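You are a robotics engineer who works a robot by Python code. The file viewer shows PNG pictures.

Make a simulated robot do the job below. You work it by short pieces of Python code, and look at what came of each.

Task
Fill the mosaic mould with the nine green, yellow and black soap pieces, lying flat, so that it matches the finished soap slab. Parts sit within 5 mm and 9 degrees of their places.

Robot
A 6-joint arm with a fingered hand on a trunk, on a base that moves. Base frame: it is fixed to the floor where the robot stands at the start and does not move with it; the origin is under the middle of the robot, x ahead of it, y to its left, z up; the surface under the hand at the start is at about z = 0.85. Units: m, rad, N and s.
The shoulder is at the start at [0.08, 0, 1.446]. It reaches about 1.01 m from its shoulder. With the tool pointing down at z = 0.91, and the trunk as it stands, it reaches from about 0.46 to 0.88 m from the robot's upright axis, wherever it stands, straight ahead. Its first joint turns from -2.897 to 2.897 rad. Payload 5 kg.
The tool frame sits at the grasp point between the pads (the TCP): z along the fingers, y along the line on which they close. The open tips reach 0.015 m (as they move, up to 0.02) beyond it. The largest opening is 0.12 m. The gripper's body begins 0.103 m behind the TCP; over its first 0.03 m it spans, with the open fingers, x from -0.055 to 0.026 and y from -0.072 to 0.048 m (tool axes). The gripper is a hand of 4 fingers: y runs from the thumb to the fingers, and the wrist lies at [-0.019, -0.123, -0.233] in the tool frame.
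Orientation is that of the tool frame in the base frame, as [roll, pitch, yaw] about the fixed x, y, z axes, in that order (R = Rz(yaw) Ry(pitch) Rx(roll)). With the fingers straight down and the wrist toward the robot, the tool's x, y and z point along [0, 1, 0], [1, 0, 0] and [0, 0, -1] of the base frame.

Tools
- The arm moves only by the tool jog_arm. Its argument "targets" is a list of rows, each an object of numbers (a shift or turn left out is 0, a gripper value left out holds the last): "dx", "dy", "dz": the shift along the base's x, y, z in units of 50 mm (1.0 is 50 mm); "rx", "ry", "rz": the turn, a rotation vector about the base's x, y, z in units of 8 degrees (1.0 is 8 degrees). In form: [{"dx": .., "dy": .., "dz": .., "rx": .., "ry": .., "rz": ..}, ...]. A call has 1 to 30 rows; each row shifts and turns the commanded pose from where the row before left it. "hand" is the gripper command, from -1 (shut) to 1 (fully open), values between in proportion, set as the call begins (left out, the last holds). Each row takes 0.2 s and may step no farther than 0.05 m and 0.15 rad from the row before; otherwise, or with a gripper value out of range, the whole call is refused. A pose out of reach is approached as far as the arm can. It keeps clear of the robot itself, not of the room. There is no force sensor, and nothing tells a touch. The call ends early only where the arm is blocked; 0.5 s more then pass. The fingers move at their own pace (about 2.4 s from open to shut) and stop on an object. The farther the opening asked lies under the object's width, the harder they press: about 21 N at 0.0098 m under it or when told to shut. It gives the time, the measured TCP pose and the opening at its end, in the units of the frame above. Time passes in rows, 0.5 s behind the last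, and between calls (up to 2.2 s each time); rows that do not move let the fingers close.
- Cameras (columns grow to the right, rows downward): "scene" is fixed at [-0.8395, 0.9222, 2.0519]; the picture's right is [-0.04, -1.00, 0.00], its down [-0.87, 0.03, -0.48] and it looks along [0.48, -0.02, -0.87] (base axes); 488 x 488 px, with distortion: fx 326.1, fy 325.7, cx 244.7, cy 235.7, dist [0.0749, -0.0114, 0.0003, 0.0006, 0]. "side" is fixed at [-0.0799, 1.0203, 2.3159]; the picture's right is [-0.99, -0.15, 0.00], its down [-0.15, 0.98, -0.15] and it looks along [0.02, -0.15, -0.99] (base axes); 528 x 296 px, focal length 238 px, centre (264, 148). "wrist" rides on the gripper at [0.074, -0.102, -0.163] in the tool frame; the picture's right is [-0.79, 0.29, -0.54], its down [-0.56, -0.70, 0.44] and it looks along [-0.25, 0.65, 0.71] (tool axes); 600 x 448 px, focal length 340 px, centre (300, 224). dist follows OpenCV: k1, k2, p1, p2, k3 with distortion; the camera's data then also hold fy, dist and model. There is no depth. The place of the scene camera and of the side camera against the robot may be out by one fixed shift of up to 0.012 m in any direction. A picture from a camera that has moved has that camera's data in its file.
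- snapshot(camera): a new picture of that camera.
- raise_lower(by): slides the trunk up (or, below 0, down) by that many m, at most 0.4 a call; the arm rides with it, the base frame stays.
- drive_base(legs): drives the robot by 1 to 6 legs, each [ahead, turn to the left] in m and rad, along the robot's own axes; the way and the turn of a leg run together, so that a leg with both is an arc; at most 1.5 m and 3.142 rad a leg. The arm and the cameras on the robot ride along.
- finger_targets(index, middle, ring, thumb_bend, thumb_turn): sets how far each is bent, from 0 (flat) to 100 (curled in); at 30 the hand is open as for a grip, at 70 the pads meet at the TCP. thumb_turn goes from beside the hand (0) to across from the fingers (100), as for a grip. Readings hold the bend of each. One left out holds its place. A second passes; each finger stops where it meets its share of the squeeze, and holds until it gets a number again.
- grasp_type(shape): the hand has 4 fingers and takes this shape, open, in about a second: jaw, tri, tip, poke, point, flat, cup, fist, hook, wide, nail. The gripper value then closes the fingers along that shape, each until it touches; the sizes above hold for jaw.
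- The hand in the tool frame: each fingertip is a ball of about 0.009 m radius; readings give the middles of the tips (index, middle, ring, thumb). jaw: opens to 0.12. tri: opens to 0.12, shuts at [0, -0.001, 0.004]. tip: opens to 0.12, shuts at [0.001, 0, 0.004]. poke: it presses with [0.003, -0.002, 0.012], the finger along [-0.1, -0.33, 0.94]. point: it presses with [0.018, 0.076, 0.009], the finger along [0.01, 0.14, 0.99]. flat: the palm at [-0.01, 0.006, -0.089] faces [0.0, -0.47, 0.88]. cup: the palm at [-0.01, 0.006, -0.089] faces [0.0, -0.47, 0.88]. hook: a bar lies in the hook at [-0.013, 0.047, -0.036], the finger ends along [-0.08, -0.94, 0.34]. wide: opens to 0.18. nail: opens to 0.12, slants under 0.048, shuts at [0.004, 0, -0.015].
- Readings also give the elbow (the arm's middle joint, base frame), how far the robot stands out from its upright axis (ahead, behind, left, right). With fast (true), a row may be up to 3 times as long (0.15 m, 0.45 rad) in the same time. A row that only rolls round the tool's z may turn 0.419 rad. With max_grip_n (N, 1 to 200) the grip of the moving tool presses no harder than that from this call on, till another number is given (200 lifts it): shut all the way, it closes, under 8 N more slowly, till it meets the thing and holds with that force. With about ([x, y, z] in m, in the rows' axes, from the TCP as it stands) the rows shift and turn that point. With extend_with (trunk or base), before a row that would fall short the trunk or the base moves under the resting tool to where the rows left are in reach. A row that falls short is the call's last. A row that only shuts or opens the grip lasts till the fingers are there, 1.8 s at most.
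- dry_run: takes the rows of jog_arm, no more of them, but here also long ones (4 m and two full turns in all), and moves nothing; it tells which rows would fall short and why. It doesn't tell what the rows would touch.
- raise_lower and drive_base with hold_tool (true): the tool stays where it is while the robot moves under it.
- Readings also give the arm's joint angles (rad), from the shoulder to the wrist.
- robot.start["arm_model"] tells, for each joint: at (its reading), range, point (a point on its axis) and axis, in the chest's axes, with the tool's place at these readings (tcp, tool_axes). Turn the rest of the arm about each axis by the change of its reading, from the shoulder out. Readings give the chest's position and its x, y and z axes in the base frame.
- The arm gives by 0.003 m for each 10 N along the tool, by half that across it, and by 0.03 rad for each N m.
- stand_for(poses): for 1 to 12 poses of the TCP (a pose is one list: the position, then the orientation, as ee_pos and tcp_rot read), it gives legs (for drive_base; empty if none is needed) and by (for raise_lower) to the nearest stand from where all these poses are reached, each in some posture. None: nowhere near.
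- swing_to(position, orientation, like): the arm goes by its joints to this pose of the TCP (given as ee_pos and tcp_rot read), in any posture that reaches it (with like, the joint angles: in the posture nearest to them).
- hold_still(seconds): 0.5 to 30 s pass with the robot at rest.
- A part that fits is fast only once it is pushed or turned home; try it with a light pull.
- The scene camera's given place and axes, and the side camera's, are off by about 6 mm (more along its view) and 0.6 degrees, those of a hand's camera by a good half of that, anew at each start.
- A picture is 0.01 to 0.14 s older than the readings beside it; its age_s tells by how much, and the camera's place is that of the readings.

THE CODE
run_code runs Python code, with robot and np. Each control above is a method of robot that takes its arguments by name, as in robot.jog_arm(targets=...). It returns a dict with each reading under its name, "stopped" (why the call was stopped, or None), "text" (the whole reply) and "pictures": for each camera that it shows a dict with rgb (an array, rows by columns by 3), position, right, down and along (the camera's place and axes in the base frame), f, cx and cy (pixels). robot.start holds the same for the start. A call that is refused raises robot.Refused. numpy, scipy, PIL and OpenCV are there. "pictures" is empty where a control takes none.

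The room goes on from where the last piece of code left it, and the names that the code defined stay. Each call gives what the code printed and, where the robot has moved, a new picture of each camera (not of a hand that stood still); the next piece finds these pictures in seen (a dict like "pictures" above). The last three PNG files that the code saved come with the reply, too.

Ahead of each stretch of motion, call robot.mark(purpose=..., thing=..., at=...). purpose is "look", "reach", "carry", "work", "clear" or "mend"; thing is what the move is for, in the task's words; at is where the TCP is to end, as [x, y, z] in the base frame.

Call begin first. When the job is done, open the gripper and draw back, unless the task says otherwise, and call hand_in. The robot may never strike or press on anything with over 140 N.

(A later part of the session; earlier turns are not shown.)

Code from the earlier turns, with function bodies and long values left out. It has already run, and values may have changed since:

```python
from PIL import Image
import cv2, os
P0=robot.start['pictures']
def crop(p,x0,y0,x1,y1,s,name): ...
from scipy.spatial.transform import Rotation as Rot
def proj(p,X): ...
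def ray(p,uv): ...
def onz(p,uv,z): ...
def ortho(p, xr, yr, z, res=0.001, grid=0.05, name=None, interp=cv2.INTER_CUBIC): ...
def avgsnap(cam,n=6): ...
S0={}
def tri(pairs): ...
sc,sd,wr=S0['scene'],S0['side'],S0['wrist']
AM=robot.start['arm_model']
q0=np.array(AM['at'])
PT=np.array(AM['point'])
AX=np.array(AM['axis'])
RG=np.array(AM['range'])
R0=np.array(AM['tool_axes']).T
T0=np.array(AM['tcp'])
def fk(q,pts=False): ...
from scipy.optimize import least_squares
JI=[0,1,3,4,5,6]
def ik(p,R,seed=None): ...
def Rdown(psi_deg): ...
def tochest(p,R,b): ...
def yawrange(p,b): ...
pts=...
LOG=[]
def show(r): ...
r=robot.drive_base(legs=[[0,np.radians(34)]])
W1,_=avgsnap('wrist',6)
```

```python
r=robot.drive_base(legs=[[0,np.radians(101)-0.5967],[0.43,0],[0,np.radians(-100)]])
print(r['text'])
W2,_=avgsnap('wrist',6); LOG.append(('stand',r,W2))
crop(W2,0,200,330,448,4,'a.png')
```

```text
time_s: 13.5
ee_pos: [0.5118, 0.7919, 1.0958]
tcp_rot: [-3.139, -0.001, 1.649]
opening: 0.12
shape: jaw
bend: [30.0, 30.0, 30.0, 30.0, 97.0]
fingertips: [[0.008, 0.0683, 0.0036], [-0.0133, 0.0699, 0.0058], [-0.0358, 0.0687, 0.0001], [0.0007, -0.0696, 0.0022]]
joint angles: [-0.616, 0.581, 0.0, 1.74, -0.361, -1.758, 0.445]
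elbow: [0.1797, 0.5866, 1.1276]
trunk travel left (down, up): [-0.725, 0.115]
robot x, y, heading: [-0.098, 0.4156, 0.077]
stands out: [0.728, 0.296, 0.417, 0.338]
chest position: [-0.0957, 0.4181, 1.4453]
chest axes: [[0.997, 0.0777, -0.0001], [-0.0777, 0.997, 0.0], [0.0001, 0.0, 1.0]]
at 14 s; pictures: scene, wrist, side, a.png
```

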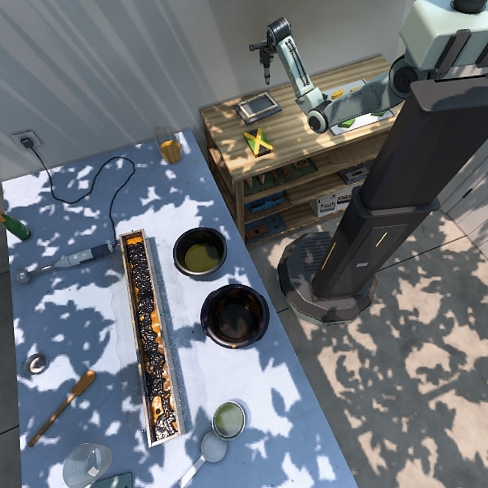

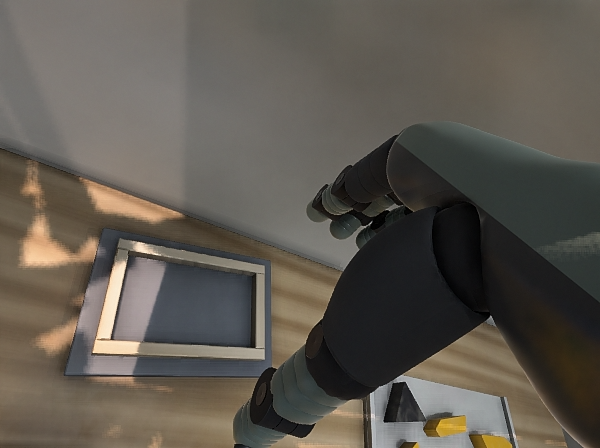

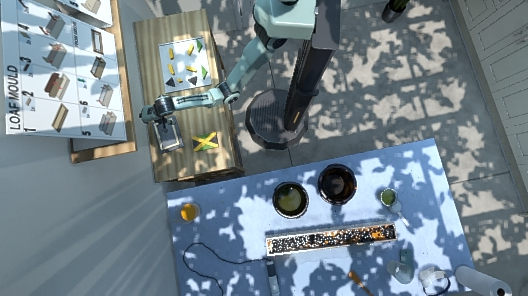

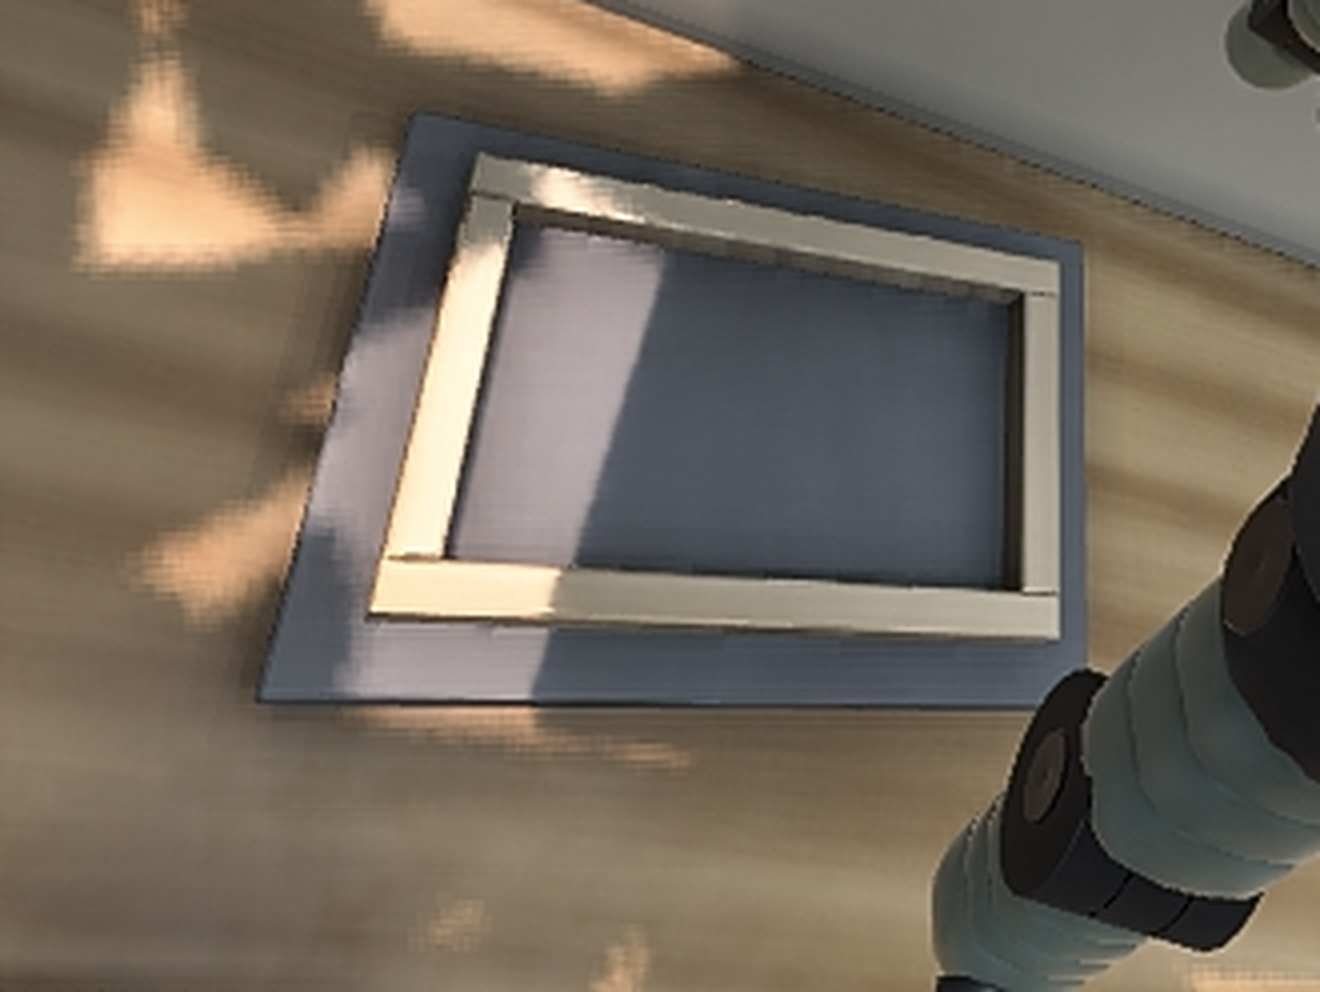

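```python
np.set_printoptions(precision=4,suppress=True,linewidth=160)
a=lambda x,y:(x/4,100+y/4); b=lambda x,y:(x/4,200+y/4)
M={'oFL':((948,55),(482,153)),'oNL':((786,194),(369,612)),'oNR':((1165,505),(1060,637)),'oFR':((1269,335),(1060,262)),
'iFL':((957,90),(514,204)),'iNL':((832,201),(443,558)),'iNR':((1153,464),(1023,592)),'iFR':((1241,335),(1025,292)),
'bNL':((706,210),(258,699)),'bFL':((927,33),(415,113)),'floorFL':((951,108),(519,224))}
MX={}
for k,(p,q) in M.items():
    X,e=tri([(W1,a(*p)),(W2,b(*q))]);MX[k]=X;print(k,X,e)
for k1,k2 in (('iFL','iFR'),('iNL','iNR'),('iFL','iNL'),('iFR','iNR'),('oFL','oFR'),('oNL','oNR'),('oFL','oNL')):
    d=MX[k2]-MX[k1];print(k1,k2,np.linalg.norm(d),np.degrees(np.arctan2(d[1],d[0])))
def height(p,top,bot,ztop):
    X=onz(p,np.array(top),ztop)
    s=least_squares(lambda h:proj(p,X-[0,0,h[0]])-np.array(bot),[0.01]);return s.x[0],s.fun
print('board h',height(W1,a(706,210),a(696,231),0.865),height(W1,a(1160,580),a(1144,597),0.865))
print('frame h',height(W1,a(1165,505),a(1150,521),0.877),height(W1,a(786,194),a(777,213),0.877))
print('slab h',height(W1,a(221,682),a(222,714),0.865),height(W1,a(680,378),a(663,404),0.865))
c=lambda x,y:(x/4,230+y/4)
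print('piece h',height(wr,c(211,343),c(206,371),0.87),height(wr,c(760,450),c(732,470),0.87),height(wr,c(783,537),c(757,548),0.87))
SL={'c1':(462,166),'c2':(680,378),'c3':(221,682),'g1a':(404,192),'g1b':(45,364),'g1c':(323,357),'k1a':(494,198),'k1b':(649,348),'k1c':(424,354),'g2a':(624,412),'g2b':(304,625),'g2c':(393,425),'k2a':(180,644),'k2c':(283,432)}
SX={k:onz(W1,np.array(a(*v)),0.866) for k,v in SL.items()}
o=SX['c2'];e1=(SX['c3']-o);L=np.linalg.norm(e1);e1/=L;e2=np.array([e1[1],-e1[0],0])
for k,v in SX.items():print(k,np.round(1000*np.array([(v-o)@e1,(v-o)@e2]),1))
ortho(wr,(0.55,0.72),(0.22,0.54),0.87,0.00025,grid=0.01,name='a.png')
crop(W2,350,350,550,448,6,'b.png')
crop(W1,300,360,520,448,6,'c.png')
```

```text
oFL [0.5715 0.9229 0.89  ] [array([0.2, 0. ]), array([-0.3,  0. ])]
oNL [0.4692 0.8682 0.8903] [array([-0.4, -0.2]), array([ 0.9, -0.3])]
oNR [0.5513 0.7154 0.8915] [array([-0.3, -0.1]), array([ 0.5, -0.2])]
oFR [0.6551 0.7696 0.8892] [array([-0.2, -0. ]), array([ 0.2, -0.1])]
iFL [0.5666 0.9074 0.8884] [array([-0.5, -0.2]), array([ 0.9, -0.2])]
iNL [0.4859 0.8634 0.8894] [array([-0.2, -0.1]), array([ 0.4, -0.1])]
iNR [0.5558 0.7316 0.8921] [array([-0.3, -0.1]), array([ 0.4, -0.2])]
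iFR [0.6395 0.7738 0.8879] [array([-0.7, -0.1]), array([ 1. , -0.4])]
bNL [0.4468 0.875  0.8759] [array([-0.4, -0.2]), array([ 0.8, -0.3])]
bFL [0.576  0.9436 0.8794] [array([-0.7, -0.3]), array([ 1.3, -0.2])]
floorFL [0.5655 0.9039 0.8815] [array([-0.3, -0.1]), array([ 0.6, -0.1])]
iFL iFR 0.15219959627091162 -61.34453832679831
iNL iNR 0.14910132673845372 -62.07461590177313
iFL iNL 0.09185589451357479 -151.3634632827249
iFR iNR 0.09389458457021661 -153.2776337323239
oFL oFR 0.17462211257794388 -61.406746507474054
oNL oNR 0.17346324687111828 -61.73714296095993
oFL oNL 0.11605372565698269 -151.8546508364875
board h (np.float64(0.012864683337824171), array([-0.001 , -0.0005])) (np.float64(0.013774265799722497), array([-0.5837, -0.7649]))
frame h (np.float64(0.012555685620166686), array([-0.434 , -0.5203])) (np.float64(0.011316327825715322), array([-0.2416, -0.131 ]))
slab h (np.float64(0.024076638054836962), array([-0.9263, -0.0795])) (np.float64(0.018370702032061977), array([0.6026, 0.3231]))
piece h (np.float64(0.02775037268896308), array([0.6095, 0.0513])) (np.float64(0.027010559982496574), array([-0.2642, -0.4235])) (np.float64(0.02230159382986201), array([0.1043, 0.2277]))
c1 [ 0.6 95.4]
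c2 [0. 0.]
c3 [155.9   0. ]
g1a [22.  95.4]
g1b [129.6  92.6]
g1c [77.9 60.9]
k1a [ 0.8 81.4]
k1b [ 0.1 13.8]
k1c [56.  47.8]
g2a [23.4  0.8]
g2b [133.2   0.4]
g2c [78.2 34.1]
k2a [155.8  13.4]
k2c [100.9  47.6]
at 14 s; pictures: a.png, b.png, c.png
```

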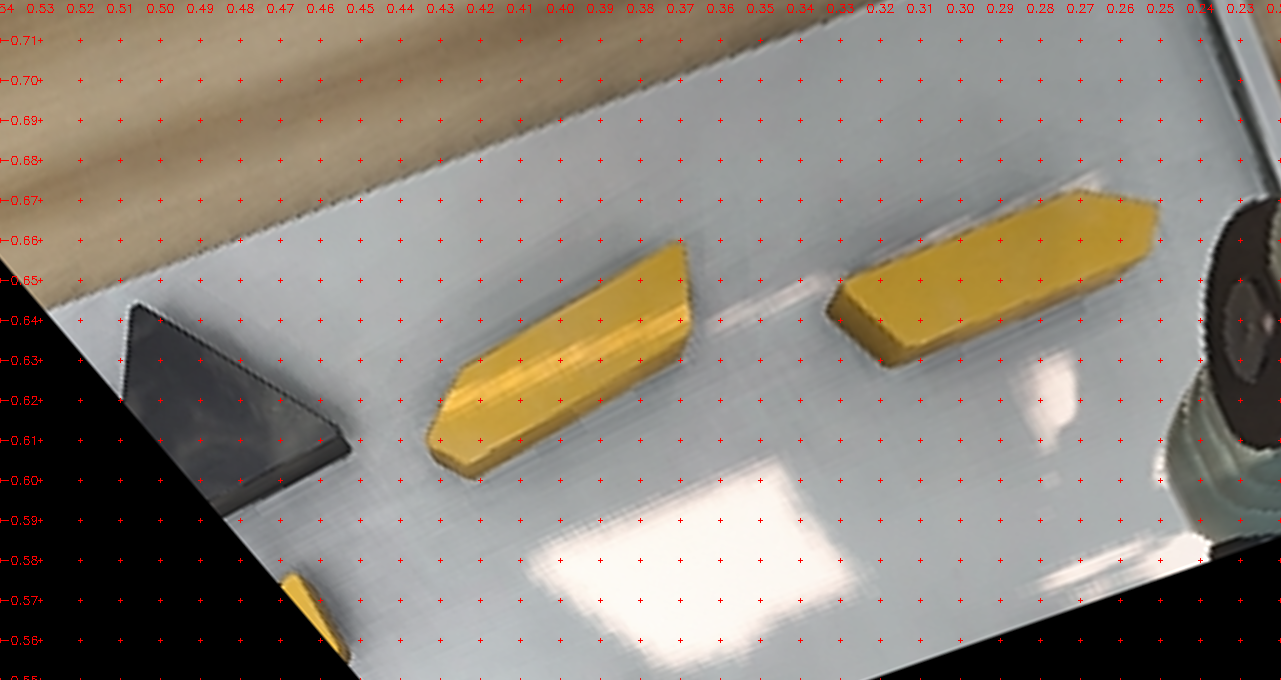

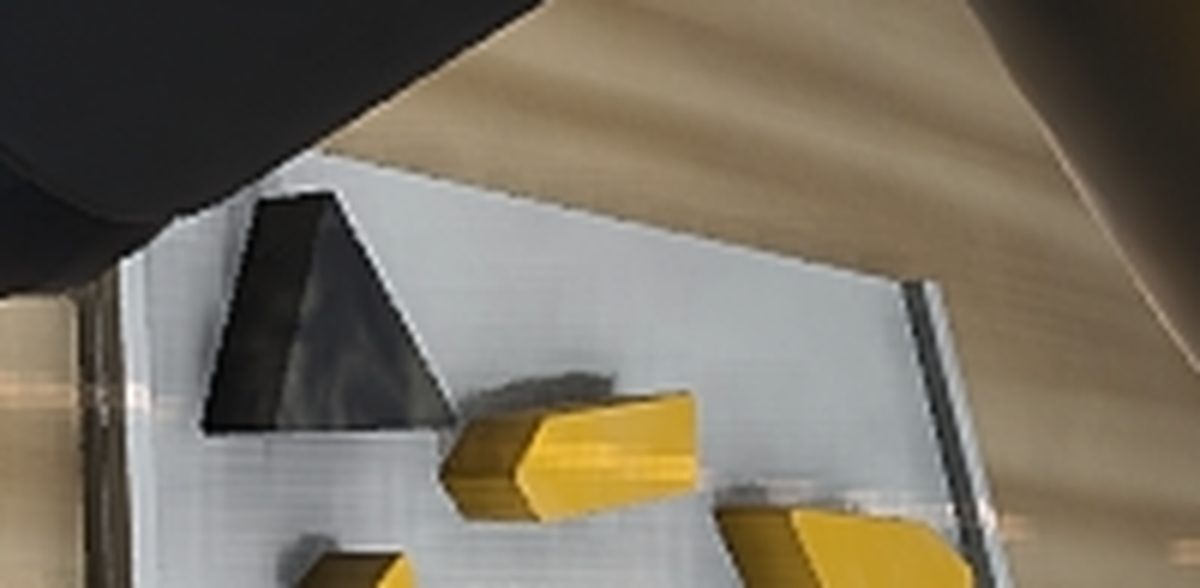

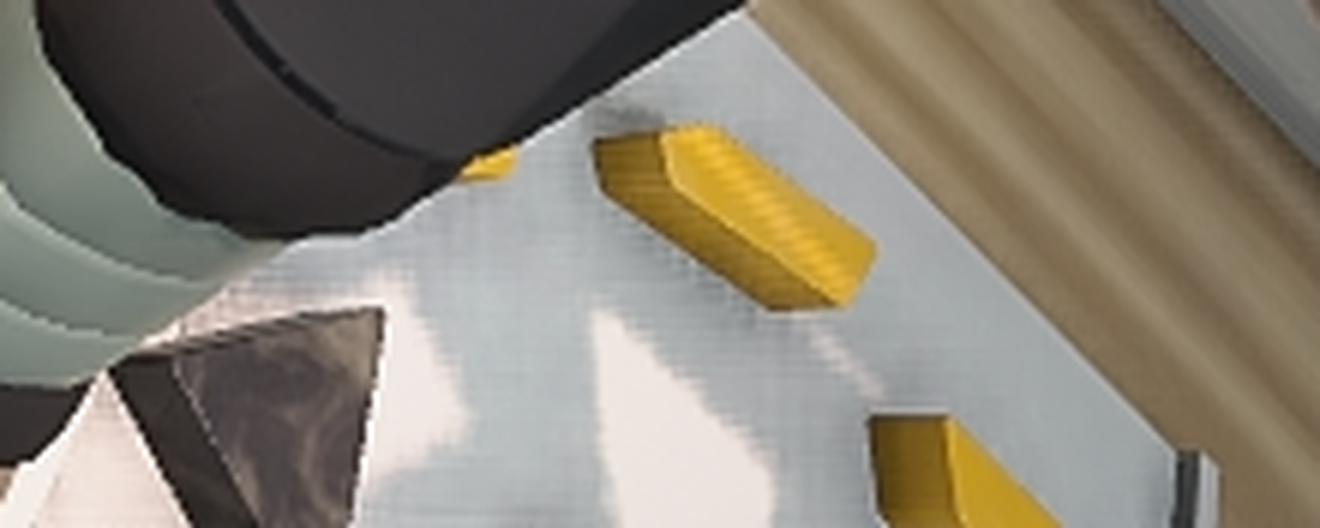

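```python
BX=np.array(r['chest position']);BH=np.degrees(np.arctan2(r['chest axes'][0][1],r['chest axes'][0][0]))
def base(z): return (BX[0],BX[1],BH,z)
def scan(p,z,psis):
    q=q0.copy();out=[]
    for ps in psis:
        q,e=ik(*tochest(p,Rdown(ps),base(z)),q)
        out.append((ps,round(e*1000),np.round(q[JI],2)))
    return out
for nm,p in (('Gr',(0.485,0.19,0.885)),('Gl',(0.42,0.37,0.885))):
    for z in (1.445,1.50,1.555):
        print(nm,z)
        for o in scan(p,z,list(range(0,-171,-10))):
            if o[0]<=-80 and o[0]%20==0 or o[0]==-150: print('  ',o)
for z in (1.36,1.40,1.445,1.5):
    print(z,{k:yawrange(v,base(z)) for k,v in {'mFar':(0.59,0.835,0.90),'mL':(0.535,0.865,0.9),'mR':(0.585,0.775,0.9),'Y1':(0.655,0.29,0.885),'Y2':(0.63,0.4,0.885),'Y3':(0.5,0.36,0.885),'Y4':(0.535,0.225,0.885),'B1':(0.615,0.485,0.885),'B2':(0.475,0.44,0.885),'D':(0.56,0.455,0.885)}.items()})
ortho(S0['side'],(0.36,0.72),(0.10,0.56),0.885,0.0005,grid=0.02,name='a.png')
ortho(S0['scene'],(0.36,0.72),(0.10,0.56),0.885,0.0005,grid=0.02,name='b.png')
```

```text
Gr 1.445
   (-80, 0, array([ 0.33,  0.25,  1.6 , -0.58, -1.56,  1.07]))
   (-100, 0, array([ 0.29,  0.35,  1.46, -0.66, -1.74,  1.39]))
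   (-120, 0, array([ 0.29,  0.46,  1.28, -0.65, -1.89,  1.72]))
   (-140, 1, array([ 0.31,  0.59,  1.07, -0.56, -2.01,  2.06]))
   (-150, 10, array([ 0.33,  0.67,  0.9 , -0.5 , -2.01,  2.25]))
   (-160, 11, array([ 0.36,  0.78,  0.69, -0.41, -2.01,  2.44]))
Gr 1.5
   (-80, 0, array([ 0.33,  0.24,  1.46, -0.59, -1.43,  1.15]))
   (-100, 0, array([ 0.29,  0.34,  1.31, -0.65, -1.61,  1.49]))
   (-120, 0, array([ 0.29,  0.47,  1.11, -0.62, -1.76,  1.82]))
   (-140, 0, array([ 0.31,  0.61,  0.87, -0.53, -1.86,  2.15]))
   (-150, 0, array([ 0.33,  0.69,  0.72, -0.46, -1.87,  2.33]))
   (-160, 0, array([ 0.36,  0.78,  0.55, -0.38, -1.85,  2.51]))
Gr 1.555
   (-80, 0, array([ 0.33,  0.25,  1.29, -0.61, -1.29,  1.25]))
   (-100, 0, array([ 0.29,  0.36,  1.12, -0.65, -1.47,  1.59]))
   (-120, 0, array([ 0.29,  0.51,  0.88, -0.61, -1.61,  1.93]))
   (-140, 0, array([ 0.31,  0.7 ,  0.52, -0.51, -1.64,  2.28]))
   (-150, 4, array([ 0.33,  0.86,  0.21, -0.44, -1.55,  2.48]))
   (-160, 12, array([ 0.36,  0.87,  0.21, -0.36, -1.57,  2.6 ]))
Gl 1.445
   (-80, 0, array([-0.08,  0.07,  1.84, -0.67, -1.83,  1.35]))
   (-100, 2, array([-0.08,  0.17,  1.71, -0.68, -2.01,  1.64]))
   (-120, 38, array([-0.05,  0.18,  1.65, -0.62, -2.01,  1.95]))
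   (-140, 69, array([-0.  ,  0.21,  1.58, -0.5 , -2.01,  2.29]))
   (-150, 81, array([ 0.02,  0.22,  1.55, -0.42, -2.01,  2.47]))
   (-160, 91, array([ 0.05,  0.25,  1.5 , -0.32, -2.01,  2.66]))
Gl 1.5
   (-80, 0, array([-0.08,  0.05,  1.7 , -0.65, -1.7 ,  1.45]))
   (-100, 0, array([-0.08,  0.16,  1.57, -0.64, -1.89,  1.75]))
   (-120, 9, array([-0.05,  0.24,  1.44, -0.57, -2.01,  2.05]))
   (-140, 36, array([-0.  ,  0.3 ,  1.31, -0.44, -2.01,  2.38]))
   (-150, 46, array([ 0.03,  0.36,  1.21, -0.36, -2.01,  2.56]))
   (-160, 47, array([ 0.06,  0.7 ,  0.57, -0.23, -2.01,  2.81]))
Gl 1.555
   (-80, 0, array([-0.08,  0.05,  1.54, -0.65, -1.58,  1.55]))
   (-100, 0, array([-0.08,  0.16,  1.4 , -0.62, -1.76,  1.85]))
   (-120, 0, array([-0.05,  0.27,  1.25, -0.53, -1.9 ,  2.15]))
   (-140, 0, array([ 0.  ,  0.37,  1.1 , -0.39, -1.99,  2.45]))
   (-150, 2, array([ 0.03,  0.42,  1.02, -0.31, -2.01,  2.61]))
   (-160, 5, array([ 0.07,  0.47,  0.93, -0.22, -2.01,  2.77]))
1.36 {'mFar': [-46, 94], 'mL': [-51, 119], 'mR': [-70, 110], 'Y1': [-111, 69], 'Y2': [-122, 98], 'Y3': [-87, 73], 'Y4': [-110, 80], 'B1': [-125, 115], 'B2': [-68, 82], 'D': [-87, 103]}
1.4 {'mFar': [-36, 94], 'mL': [-51, 109], 'mR': [-60, 100], 'Y1': [-101, 69], 'Y2': [-112, 88], 'Y3': [-97, 83], 'Y4': [-120, 110], 'B1': [-115, 105], 'B2': [-78, 92], 'D': [-97, 153]}
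1.445 {'mFar': [-36, 84], 'mL': [-41, 99], 'mR': [-50, 90], 'Y1': [-91, 59], 'Y2': [-102, 78], 'Y3': [-107, 103], 'Y4': [-160, 100], 'B1': [-105, 95], 'B2': [-88, 102], 'D': [-137, 123]}
1.5 {'mFar': [-16, 64], 'mL': [-21, 89], 'mR': [-40, 80], 'Y1': [-81, 39], 'Y2': [-92, 68], 'Y3': [-167, 163], 'Y4': [-140, 80], 'B1': [-85, 85], 'B2': [-118, 142], 'D': [-117, 103]}
at 14 s; pictures: a.png, b.png
```

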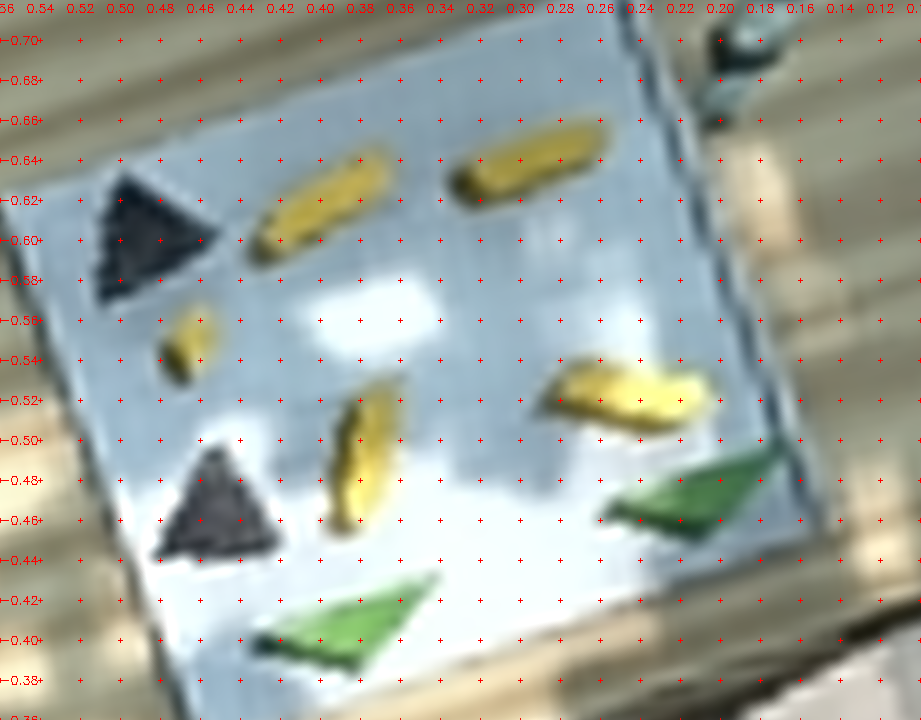

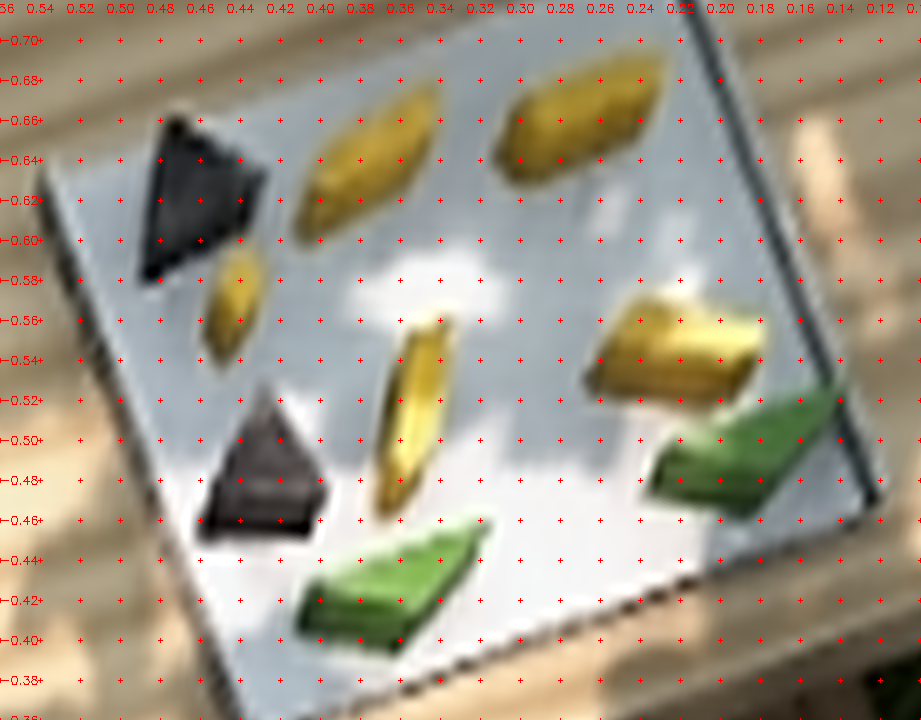

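```python
def Rof(r): return Rot.from_euler('xyz',r['tcp_rot']).as_matrix()
def psi_of(R): return np.degrees(np.arctan2(R[1,1],R[0,1]))
CUR={'r':r}
def upd(r):
    CUR['r']=r;return r
def rows_path(p0,R0,way,vmax=0.04,wmax=0.13,end_slow=True):
    # way: list of (p,R); smooth path through rounded corners
    Ps=[np.array(p0,float)]+[np.array(w[0],float) for w in way];Rs=[R0]+[w[1] for w in way]
    dense=[];
    for i in range(len(Ps)-1):
        rv=Rot.from_matrix(Rs[i+1]@Rs[i].T).as_rotvec()
        c=max(np.linalg.norm(Ps[i+1]-Ps[i])/vmax,np.linalg.norm(rv)/wmax,1e-6)
        dense.append((c,Ps[i],Ps[i+1],Rs[i],rv))
    tot=sum(d[0] for d in dense)
    n=int(np.ceil(tot+(1.0 if tot>1 else 0)))
    w=np.ones(n)
    if n>=3: w[0]=0.6;w[-1]=0.4
    s=np.cumsum(w)/w.sum()*tot
    out=[];pp,RR=Ps[0],Rs[0]
    for si in s:
        for c,A,B,Ra,rv in dense:
            if si<=c+1e-9: break
            si-=c
        f=min(si/c,1);p=A+(B-A)*f;R=Rot.from_rotvec(rv*f).as_matrix()@Ra
        d=(p-pp)/0.05;t=np.degrees(Rot.from_matrix(R@RR.T).as_rotvec())/8
        out.append(dict(dx=d[0],dy=d[1],dz=d[2],rx=t[0],ry=t[1],rz=t[2]));pp,RR=p,R
    return [{k:float(v) for k,v in o.items()} for o in out]
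robot.mark(purpose='reach',thing='green soap piece',at=[0.415,0.375,0.89])
r=upd(robot.grasp_type(shape='tri'));print(r['text'])
rows=rows_path(r['ee_pos'],Rof(r),[((0.43,0.37,1.03),Rdown(12))])
print(len(rows),robot.dry_run(targets=rows)['text'])
```

```text
time_s: 14.4
ee_pos: [0.5122, 0.793, 1.0968]
tcp_rot: [-3.141, 0.0, 1.649]
opening: 0.1184
shape: tri
bend: [31.0, 30.0, 94.0, 30.0, 97.0]
fingertips: [[0.0108, 0.0677, 0.0042], [-0.011, 0.0691, 0.0049], [-0.0329, -0.0079, -0.0626], [0.0001, -0.0698, 0.0019]]
joint angles: [-0.616, 0.581, 0.0, 1.74, -0.361, -1.758, 0.445]
elbow: [0.1771, 0.5875, 1.1243]
trunk travel left (down, up): [-0.725, 0.115]
robot x, y, heading: [-0.098, 0.4156, 0.077]
stands out: [0.728, 0.296, 0.417, 0.338]
chest position: [-0.0958, 0.4182, 1.4453]
chest axes: [[0.9969, 0.0787, 0.0], [-0.0787, 0.9969, -0.0001], [0.0, 0.0001, 1.0]]
12 every row is in reach
fingertips at the last pose, as now bent (base frame): [[0.494, 0.394, 1.026], [0.499, 0.373, 1.025], [0.429, 0.335, 1.093], [0.361, 0.355, 1.028]]
at 14 s; pictures: scene, wrist, side
```

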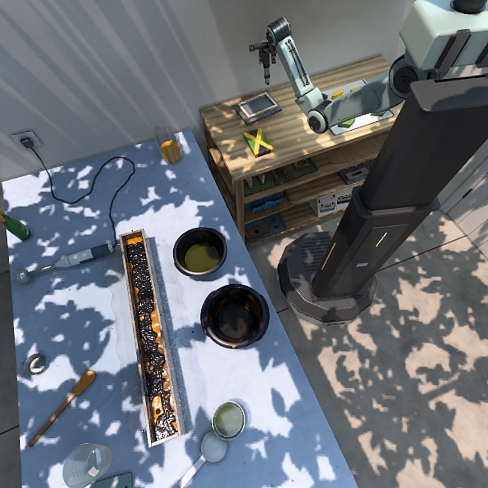

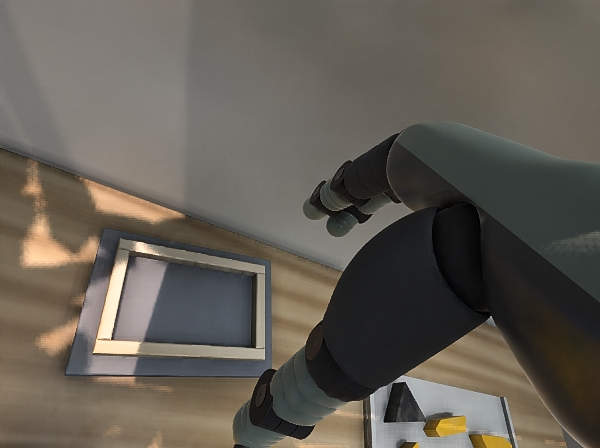

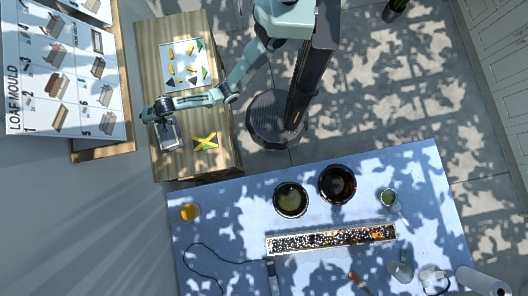

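```python
# nominal camera mount from the pictures' data
def mount(p,r):
    R=Rof(r);return R.T@(p['position']-np.array(r['ee_pos'])),R.T@np.stack([p['right'],p['down'],p['along']],1)
for p,rr in ((wr,robot.start),(W1,LOG[0][1]),(W2,LOG[1][1])):
    print(*mount(p,rr))
CP=np.array([0.074,-0.102,-0.163]);CR=mount(wr,robot.start)[1]
def camat(p,R):
    C=R@CR;return dict(position=np.array(p)+R@CP,right=C[:,0],down=C[:,1],along=C[:,2],f=339.9,cx=300.,cy=224.)
PCS={'Gl':(0.415,0.38),'Gr':(0.48,0.21),'B1':(0.605,0.485),'B2':(0.468,0.45),'D':(0.555,0.46),'Y1':(0.645,0.295),'Y2':(0.625,0.40),'Y3':(0.50,0.375),'Y4':(0.528,0.24)}
for pos,ps in (((0.43,0.37,1.03),12),((0.39,0.36,1.03),12),((0.39,0.38,1.04),0),((0.38,0.37,1.0),18)):
    cm=camat(pos,Rdown(ps));print(pos,ps,{k:tuple(np.round(proj(cm,[*v,0.885])).astype(int).tolist()) for k,v in PCS.items()})
```

```text
[ 0.0733 -0.1005 -0.1616] [[-0.7907 -0.5583 -0.2515]
 [ 0.2889 -0.7021  0.6509]
 [-0.54    0.442   0.7163]]
[ 0.0733 -0.1019 -0.164 ] [[-0.7878 -0.5615 -0.253 ]
 [ 0.2883 -0.6993  0.6542]
 [-0.5443  0.4425  0.7128]]
[ 0.074  -0.1016 -0.1643] [[-0.7893 -0.56   -0.2515]
 [ 0.2876 -0.6992  0.6546]
 [-0.5423  0.4444  0.713 ]]
(0.43, 0.37, 1.03) 12 {'Gl': (194, 348), 'Gr': (355, 403), 'B1': (232, 163), 'B2': (175, 254), 'D': (223, 199), 'Y1': (352, 250), 'Y2': (290, 204), 'Y3': (251, 284), 'Y4': (351, 347)}
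(0.39, 0.36, 1.03) 12 {'Gl': (214, 306), 'Gr': (361, 364), 'B1': (245, 144), 'B2': (195, 223), 'D': (237, 176), 'Y1': (357, 228), 'Y2': (299, 183), 'Y3': (264, 253), 'Y4': (357, 314)}
(0.39, 0.38, 1.04) 0 {'Gl': (221, 320), 'Gr': (363, 341), 'B1': (217, 145), 'B2': (185, 240), 'D': (216, 181), 'Y1': (339, 210), 'Y2': (277, 175), 'Y3': (258, 256), 'Y4': (352, 295)}
(0.38, 0.37, 1.0) 18 {'Gl': (244, 299), 'Gr': (390, 378), 'B1': (283, 142), 'B2': (231, 213), 'D': (274, 172), 'Y1': (390, 237), 'Y2': (334, 186), 'Y3': (297, 251), 'Y4': (387, 325)}
at 14 s; pictures: none, as the robot has not moved
```

```python
CMD={'p':np.array(r['ee_pos']),'R':Rof(r)}
def go(way,hand=None,pad=0,vmax=0.04,wmax=0.13,from_cmd=True,**kw):
    p0,R0=(CMD['p'],CMD['R']) if from_cmd else (np.array(CUR['r']['ee_pos']),Rof(CUR['r']))
    rows=rows_path(p0,R0,way,vmax,wmax)+[{}]*pad
    if hand is not None: kw['hand']=float(hand)
    r=upd(robot.jog_arm(targets=rows,**kw))
    CMD['p']=np.array(way[-1][0],float);CMD['R']=way[-1][1]
    e=np.array(r['ee_pos'])-CMD['p'];er=Rot.from_matrix(Rof(r)@CMD['R'].T).as_rotvec()
    print('t',r['time_s'],'rows',len(rows),'pos',r['ee_pos'],'psi %.1f'%psi_of(Rof(r)),'err mm',np.round(e*1000,1),'deg',np.round(np.degrees(er),2),'open',r['opening'],'stopped',r['stopped'],'chest z',r['chest position'][2])
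    return r
def look(tag,n=5):
    p,_=avgsnap('wrist',n);LOG.append((tag,CUR['r'],p));return p
r=go([((0.405,0.385,1.03),Rdown(10))],hand=-0.25)
print(r['text'])
W3=look('hoverGl')
crop(W3,100,100,420,420,4,'a.png')
```

```text
t 17.2 rows 12 pos [0.4068, 0.3863, 1.0298] psi 10.2 err mm [ 1.8  1.3 -0.2] deg [ 0.12 -0.36  0.15] open 0.0449 stopped None chest z 1.4453
time_s: 17.2
ee_pos: [0.4068, 0.3863, 1.0298]
tcp_rot: [3.135, -0.001, 1.748]
opening: 0.0449
shape: tri
bend: [55.0, 55.0, 95.0, 55.0, 100.0]
fingertips: [[0.0111, 0.0319, 0.0056], [-0.0112, 0.0316, 0.0048], [-0.0327, -0.0076, -0.0651], [0.0001, -0.0334, 0.0032]]
joint angles: [0.332, 0.037, 0.0, 2.354, 0.262, -1.778, -0.293]
elbow: [0.0319, 0.4102, 1.0405]
joints allow a turn about the tool's z of: [1.222, -0.698]
trunk travel left (down, up): [-0.725, 0.115]
robot x, y, heading: [-0.098, 0.4156, 0.077]
stands out: [0.575, 0.296, 0.338, 0.338]
chest position: [-0.096, 0.4178, 1.4453]
chest axes: [[0.9969, 0.0787, 0.0001], [-0.0787, 0.9969, 0.0002], [-0.0001, -0.0002, 1.0]]
at 17 s; pictures: scene, wrist, side, a.png
```

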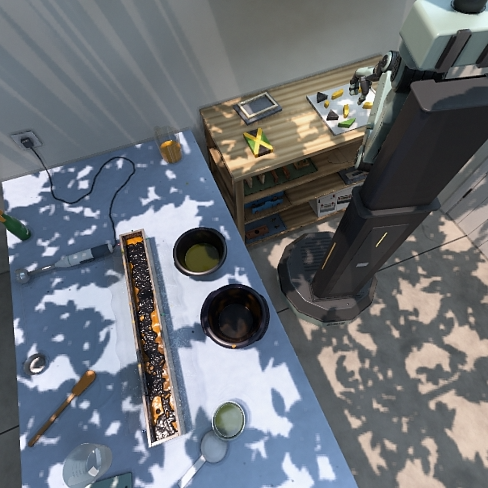

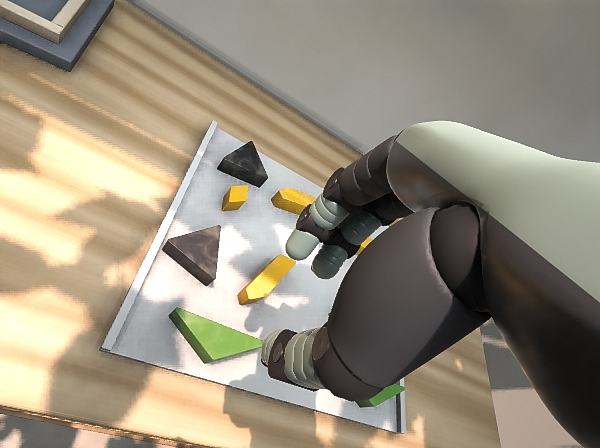

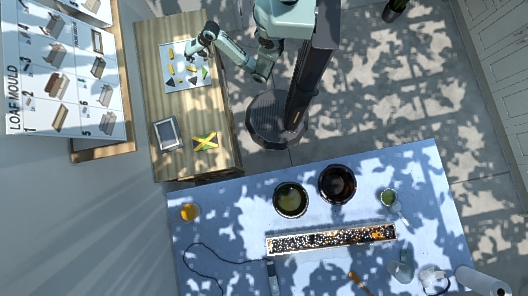

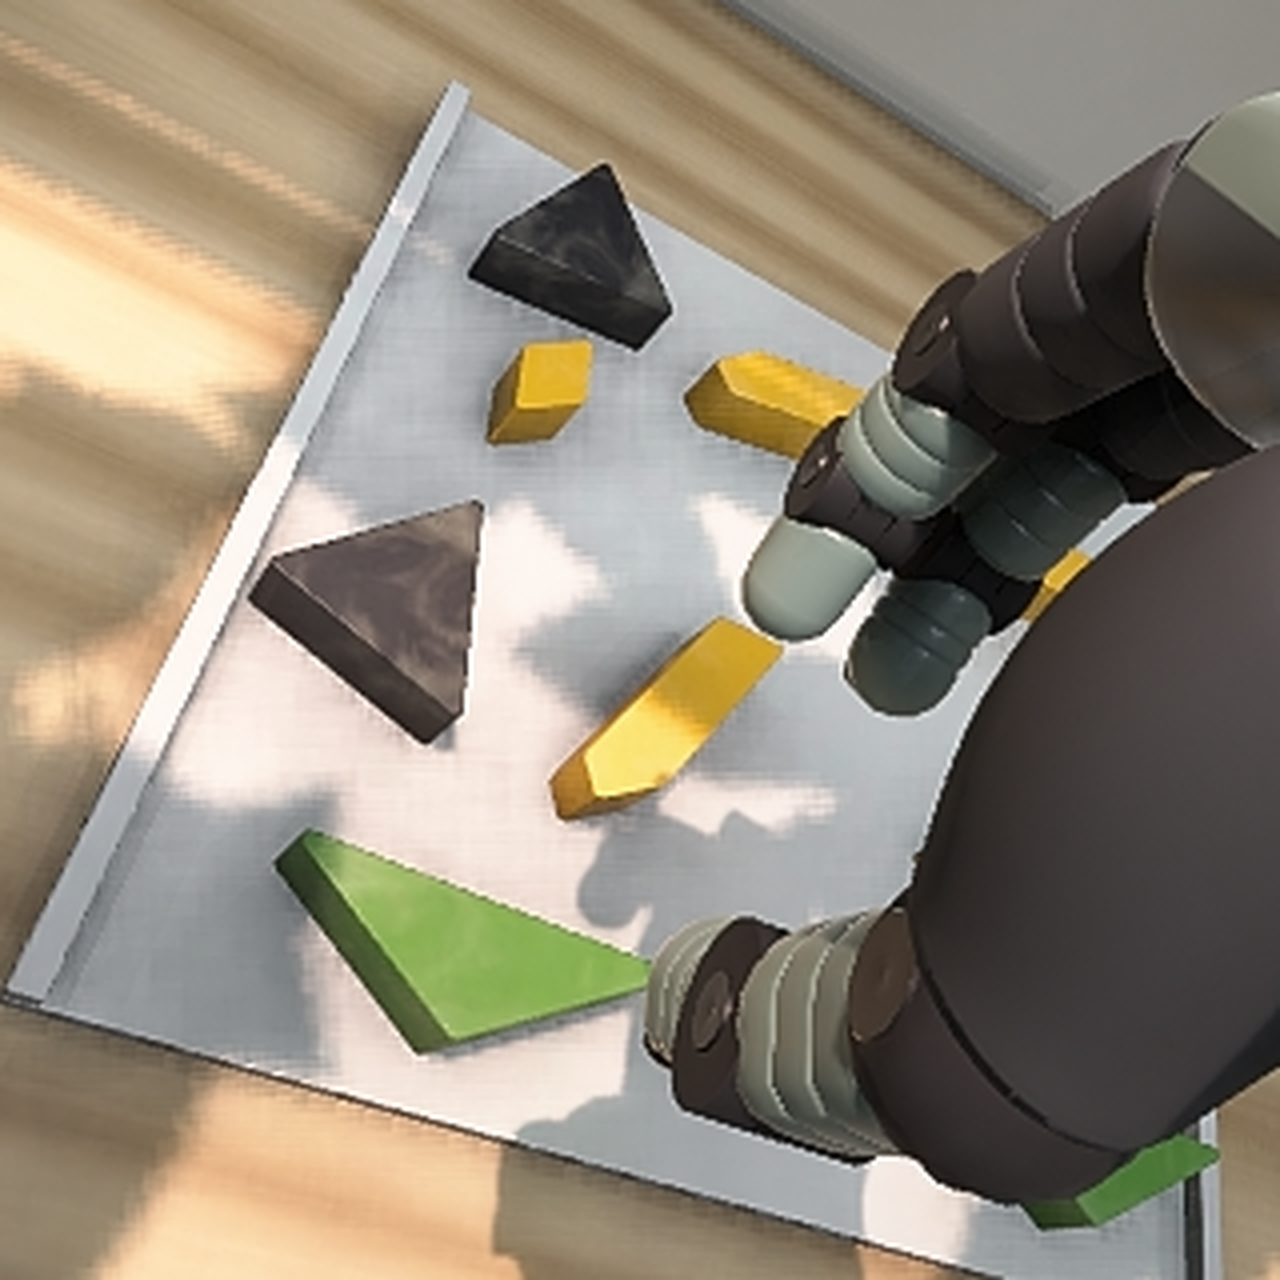

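```python
LOG.insert(0,('start',robot.start,wr))
for t,rr,p in LOG: print(t,p['position'],p['along'],p['right'],rr['ee_pos'],rr['tcp_rot'])
print(P0['wrist']['position'],seen['wrist']['position'],seen['wrist']['along'])
d3=lambda x,y:(100+x/4,100+y/4)
for nm,pp in (('B1a',[(wr,c(101,122)),(W3,d3(605,163)),(W2,(350+333/6,350+193/6))]),('B1b',[(wr,c(211,343)),(W3,d3(672,310)),(W2,(350+457/6,350+422/6))]),('B1b bot',[(wr,c(206,371)),(W3,d3(638,350))]),('Y2tip',[(wr,c(287,405)),(W3,d3(720,360)),(W2,(350+515/6,350+470/6))])):
    print(nm,tri(pp))
TOP={'B1':[(605,163),(497,232),(672,310)],'D':[(526,344),(591,341),(585,402),(518,408)],'B2':[(482,501),(272,558),(463,713)],'Gl':[(306,828),(449,1040),(665,968)],'Y3':[(723,618),(784,646),(665,783),(596,797),(584,750)]}
for k,v in TOP.items():
    X=np.array([onz(W3,np.array(d3(*u)),0.888) for u in v]);print(k,X[:,:2].round(4).tolist(),np.round(1000*np.linalg.norm(X-np.roll(X,-1,0),axis=1),1))
for k,v in {'Y2':[(287,405),(378,351),(650,345),(615,424),(309,444)],'Y1':[(760,450),(974,472),(1023,516),(996,551),(783,537)]}.items():
    X=np.array([onz(wr,np.array(c(*u)),0.888) for u in v]);print(k,X[:,:2].round(4).tolist(),np.round(1000*np.linalg.norm(X-np.roll(X,-1,0),axis=1),1))
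ft=np.array(CUR['r']['fingertips']);Xf=np.array(CUR['r']['ee_pos'])+ft@Rof(CUR['r']).T
im=np.array(Image.fromarray(W3['rgb'][200:400,230:400]).resize((170*6,200*6),Image.LANCZOS))
for X in Xf:
    uv=(proj(W3,X)-[230,200])*6;rad=0.009*339.9/((X-W3['position'])@W3['along'])*6
    cv2.circle(im,tuple(uv.round().astype(int).tolist()),int(rad),(255,0,0),1)
Image.fromarray(im).save('a.png')
```

```text
start [0.5328 0.4007 1.2589] [ 0.6523 -0.2514 -0.715 ] [ 0.289  -0.7898  0.5412] [0.6336, 0.3274, 1.0975] [3.14, 0.001, 1.572]
turn34 [0.2167 0.6313 1.2606] [ 0.6825  0.159  -0.7134] [ 0.682  -0.4896  0.5433] [0.342, 0.6281, 1.0965] [-3.141, -0.001, 2.168]
stand [0.4052 0.8576 1.2604] [ 0.6703 -0.199  -0.7149] [ 0.3498 -0.7649  0.5408] [0.5118, 0.7919, 1.0958] [-3.139, -0.001, 1.649]
hoverGl [0.2922 0.4398 1.1939] [ 0.6898 -0.1327 -0.7117] [ 0.4196 -0.7279  0.5423] [0.4068, 0.3863, 1.0298] [3.135, -0.001, 1.748]
[0.5328 0.4007 1.2589] [0.2922 0.4398 1.1939] [ 0.6898 -0.1327 -0.7117]
B1a (array([0.6391, 0.5014, 0.8888]), [array([ 0.4, -0.2]), array([-0.3, -0.1]), array([0.1, 0.2])])
B1b (array([0.6095, 0.4524, 0.8883]), [array([ 0.5, -0.2]), array([-0.7,  0.1]), array([0.5, 0. ])])
B1b bot (array([0.6078, 0.452 , 0.8671]), [array([0.3, 0.3]), array([-0.2, -0.2])])
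Y2tip (array([0.607 , 0.4314, 0.8883]), [array([ 2. , -1.8]), array([-1.5, -0.1]), array([0.8, 1.2])])
B1 [[0.6404, 0.5012], [0.5837, 0.5055], [0.6109, 0.4519]] [56.8 60.  57.4]
D [[0.5585, 0.4752], [0.5769, 0.4628], [0.5573, 0.4513], [0.5387, 0.4636]] [22.2 22.7 22.2 22.9]
B2 [[0.5068, 0.4526], [0.4544, 0.4785], [0.4561, 0.4199]] [58.5 58.6 60.3]
Gl [[0.4104, 0.43], [0.3947, 0.3763], [0.4395, 0.3421]] [56.  56.3 92.6]
Y3 [[0.5319, 0.3804], [0.5393, 0.3607], [0.4785, 0.3678], [0.4624, 0.3807], [0.4702, 0.3903]] [21.1 61.2 20.6 12.4 62.4]
Y2 [[0.605, 0.4319], [0.6234, 0.4236], [0.6543, 0.3712], [0.6335, 0.3682], [0.6001, 0.423]] [20.2 60.8 21.  64.3 10.1]
Y1 [[0.6445, 0.3329], [0.6666, 0.2763], [0.6626, 0.2576], [0.6507, 0.2613], [0.6285, 0.317]] [60.8 19.1 12.5 59.9 22.5]
at 17 s; pictures: a.png
```

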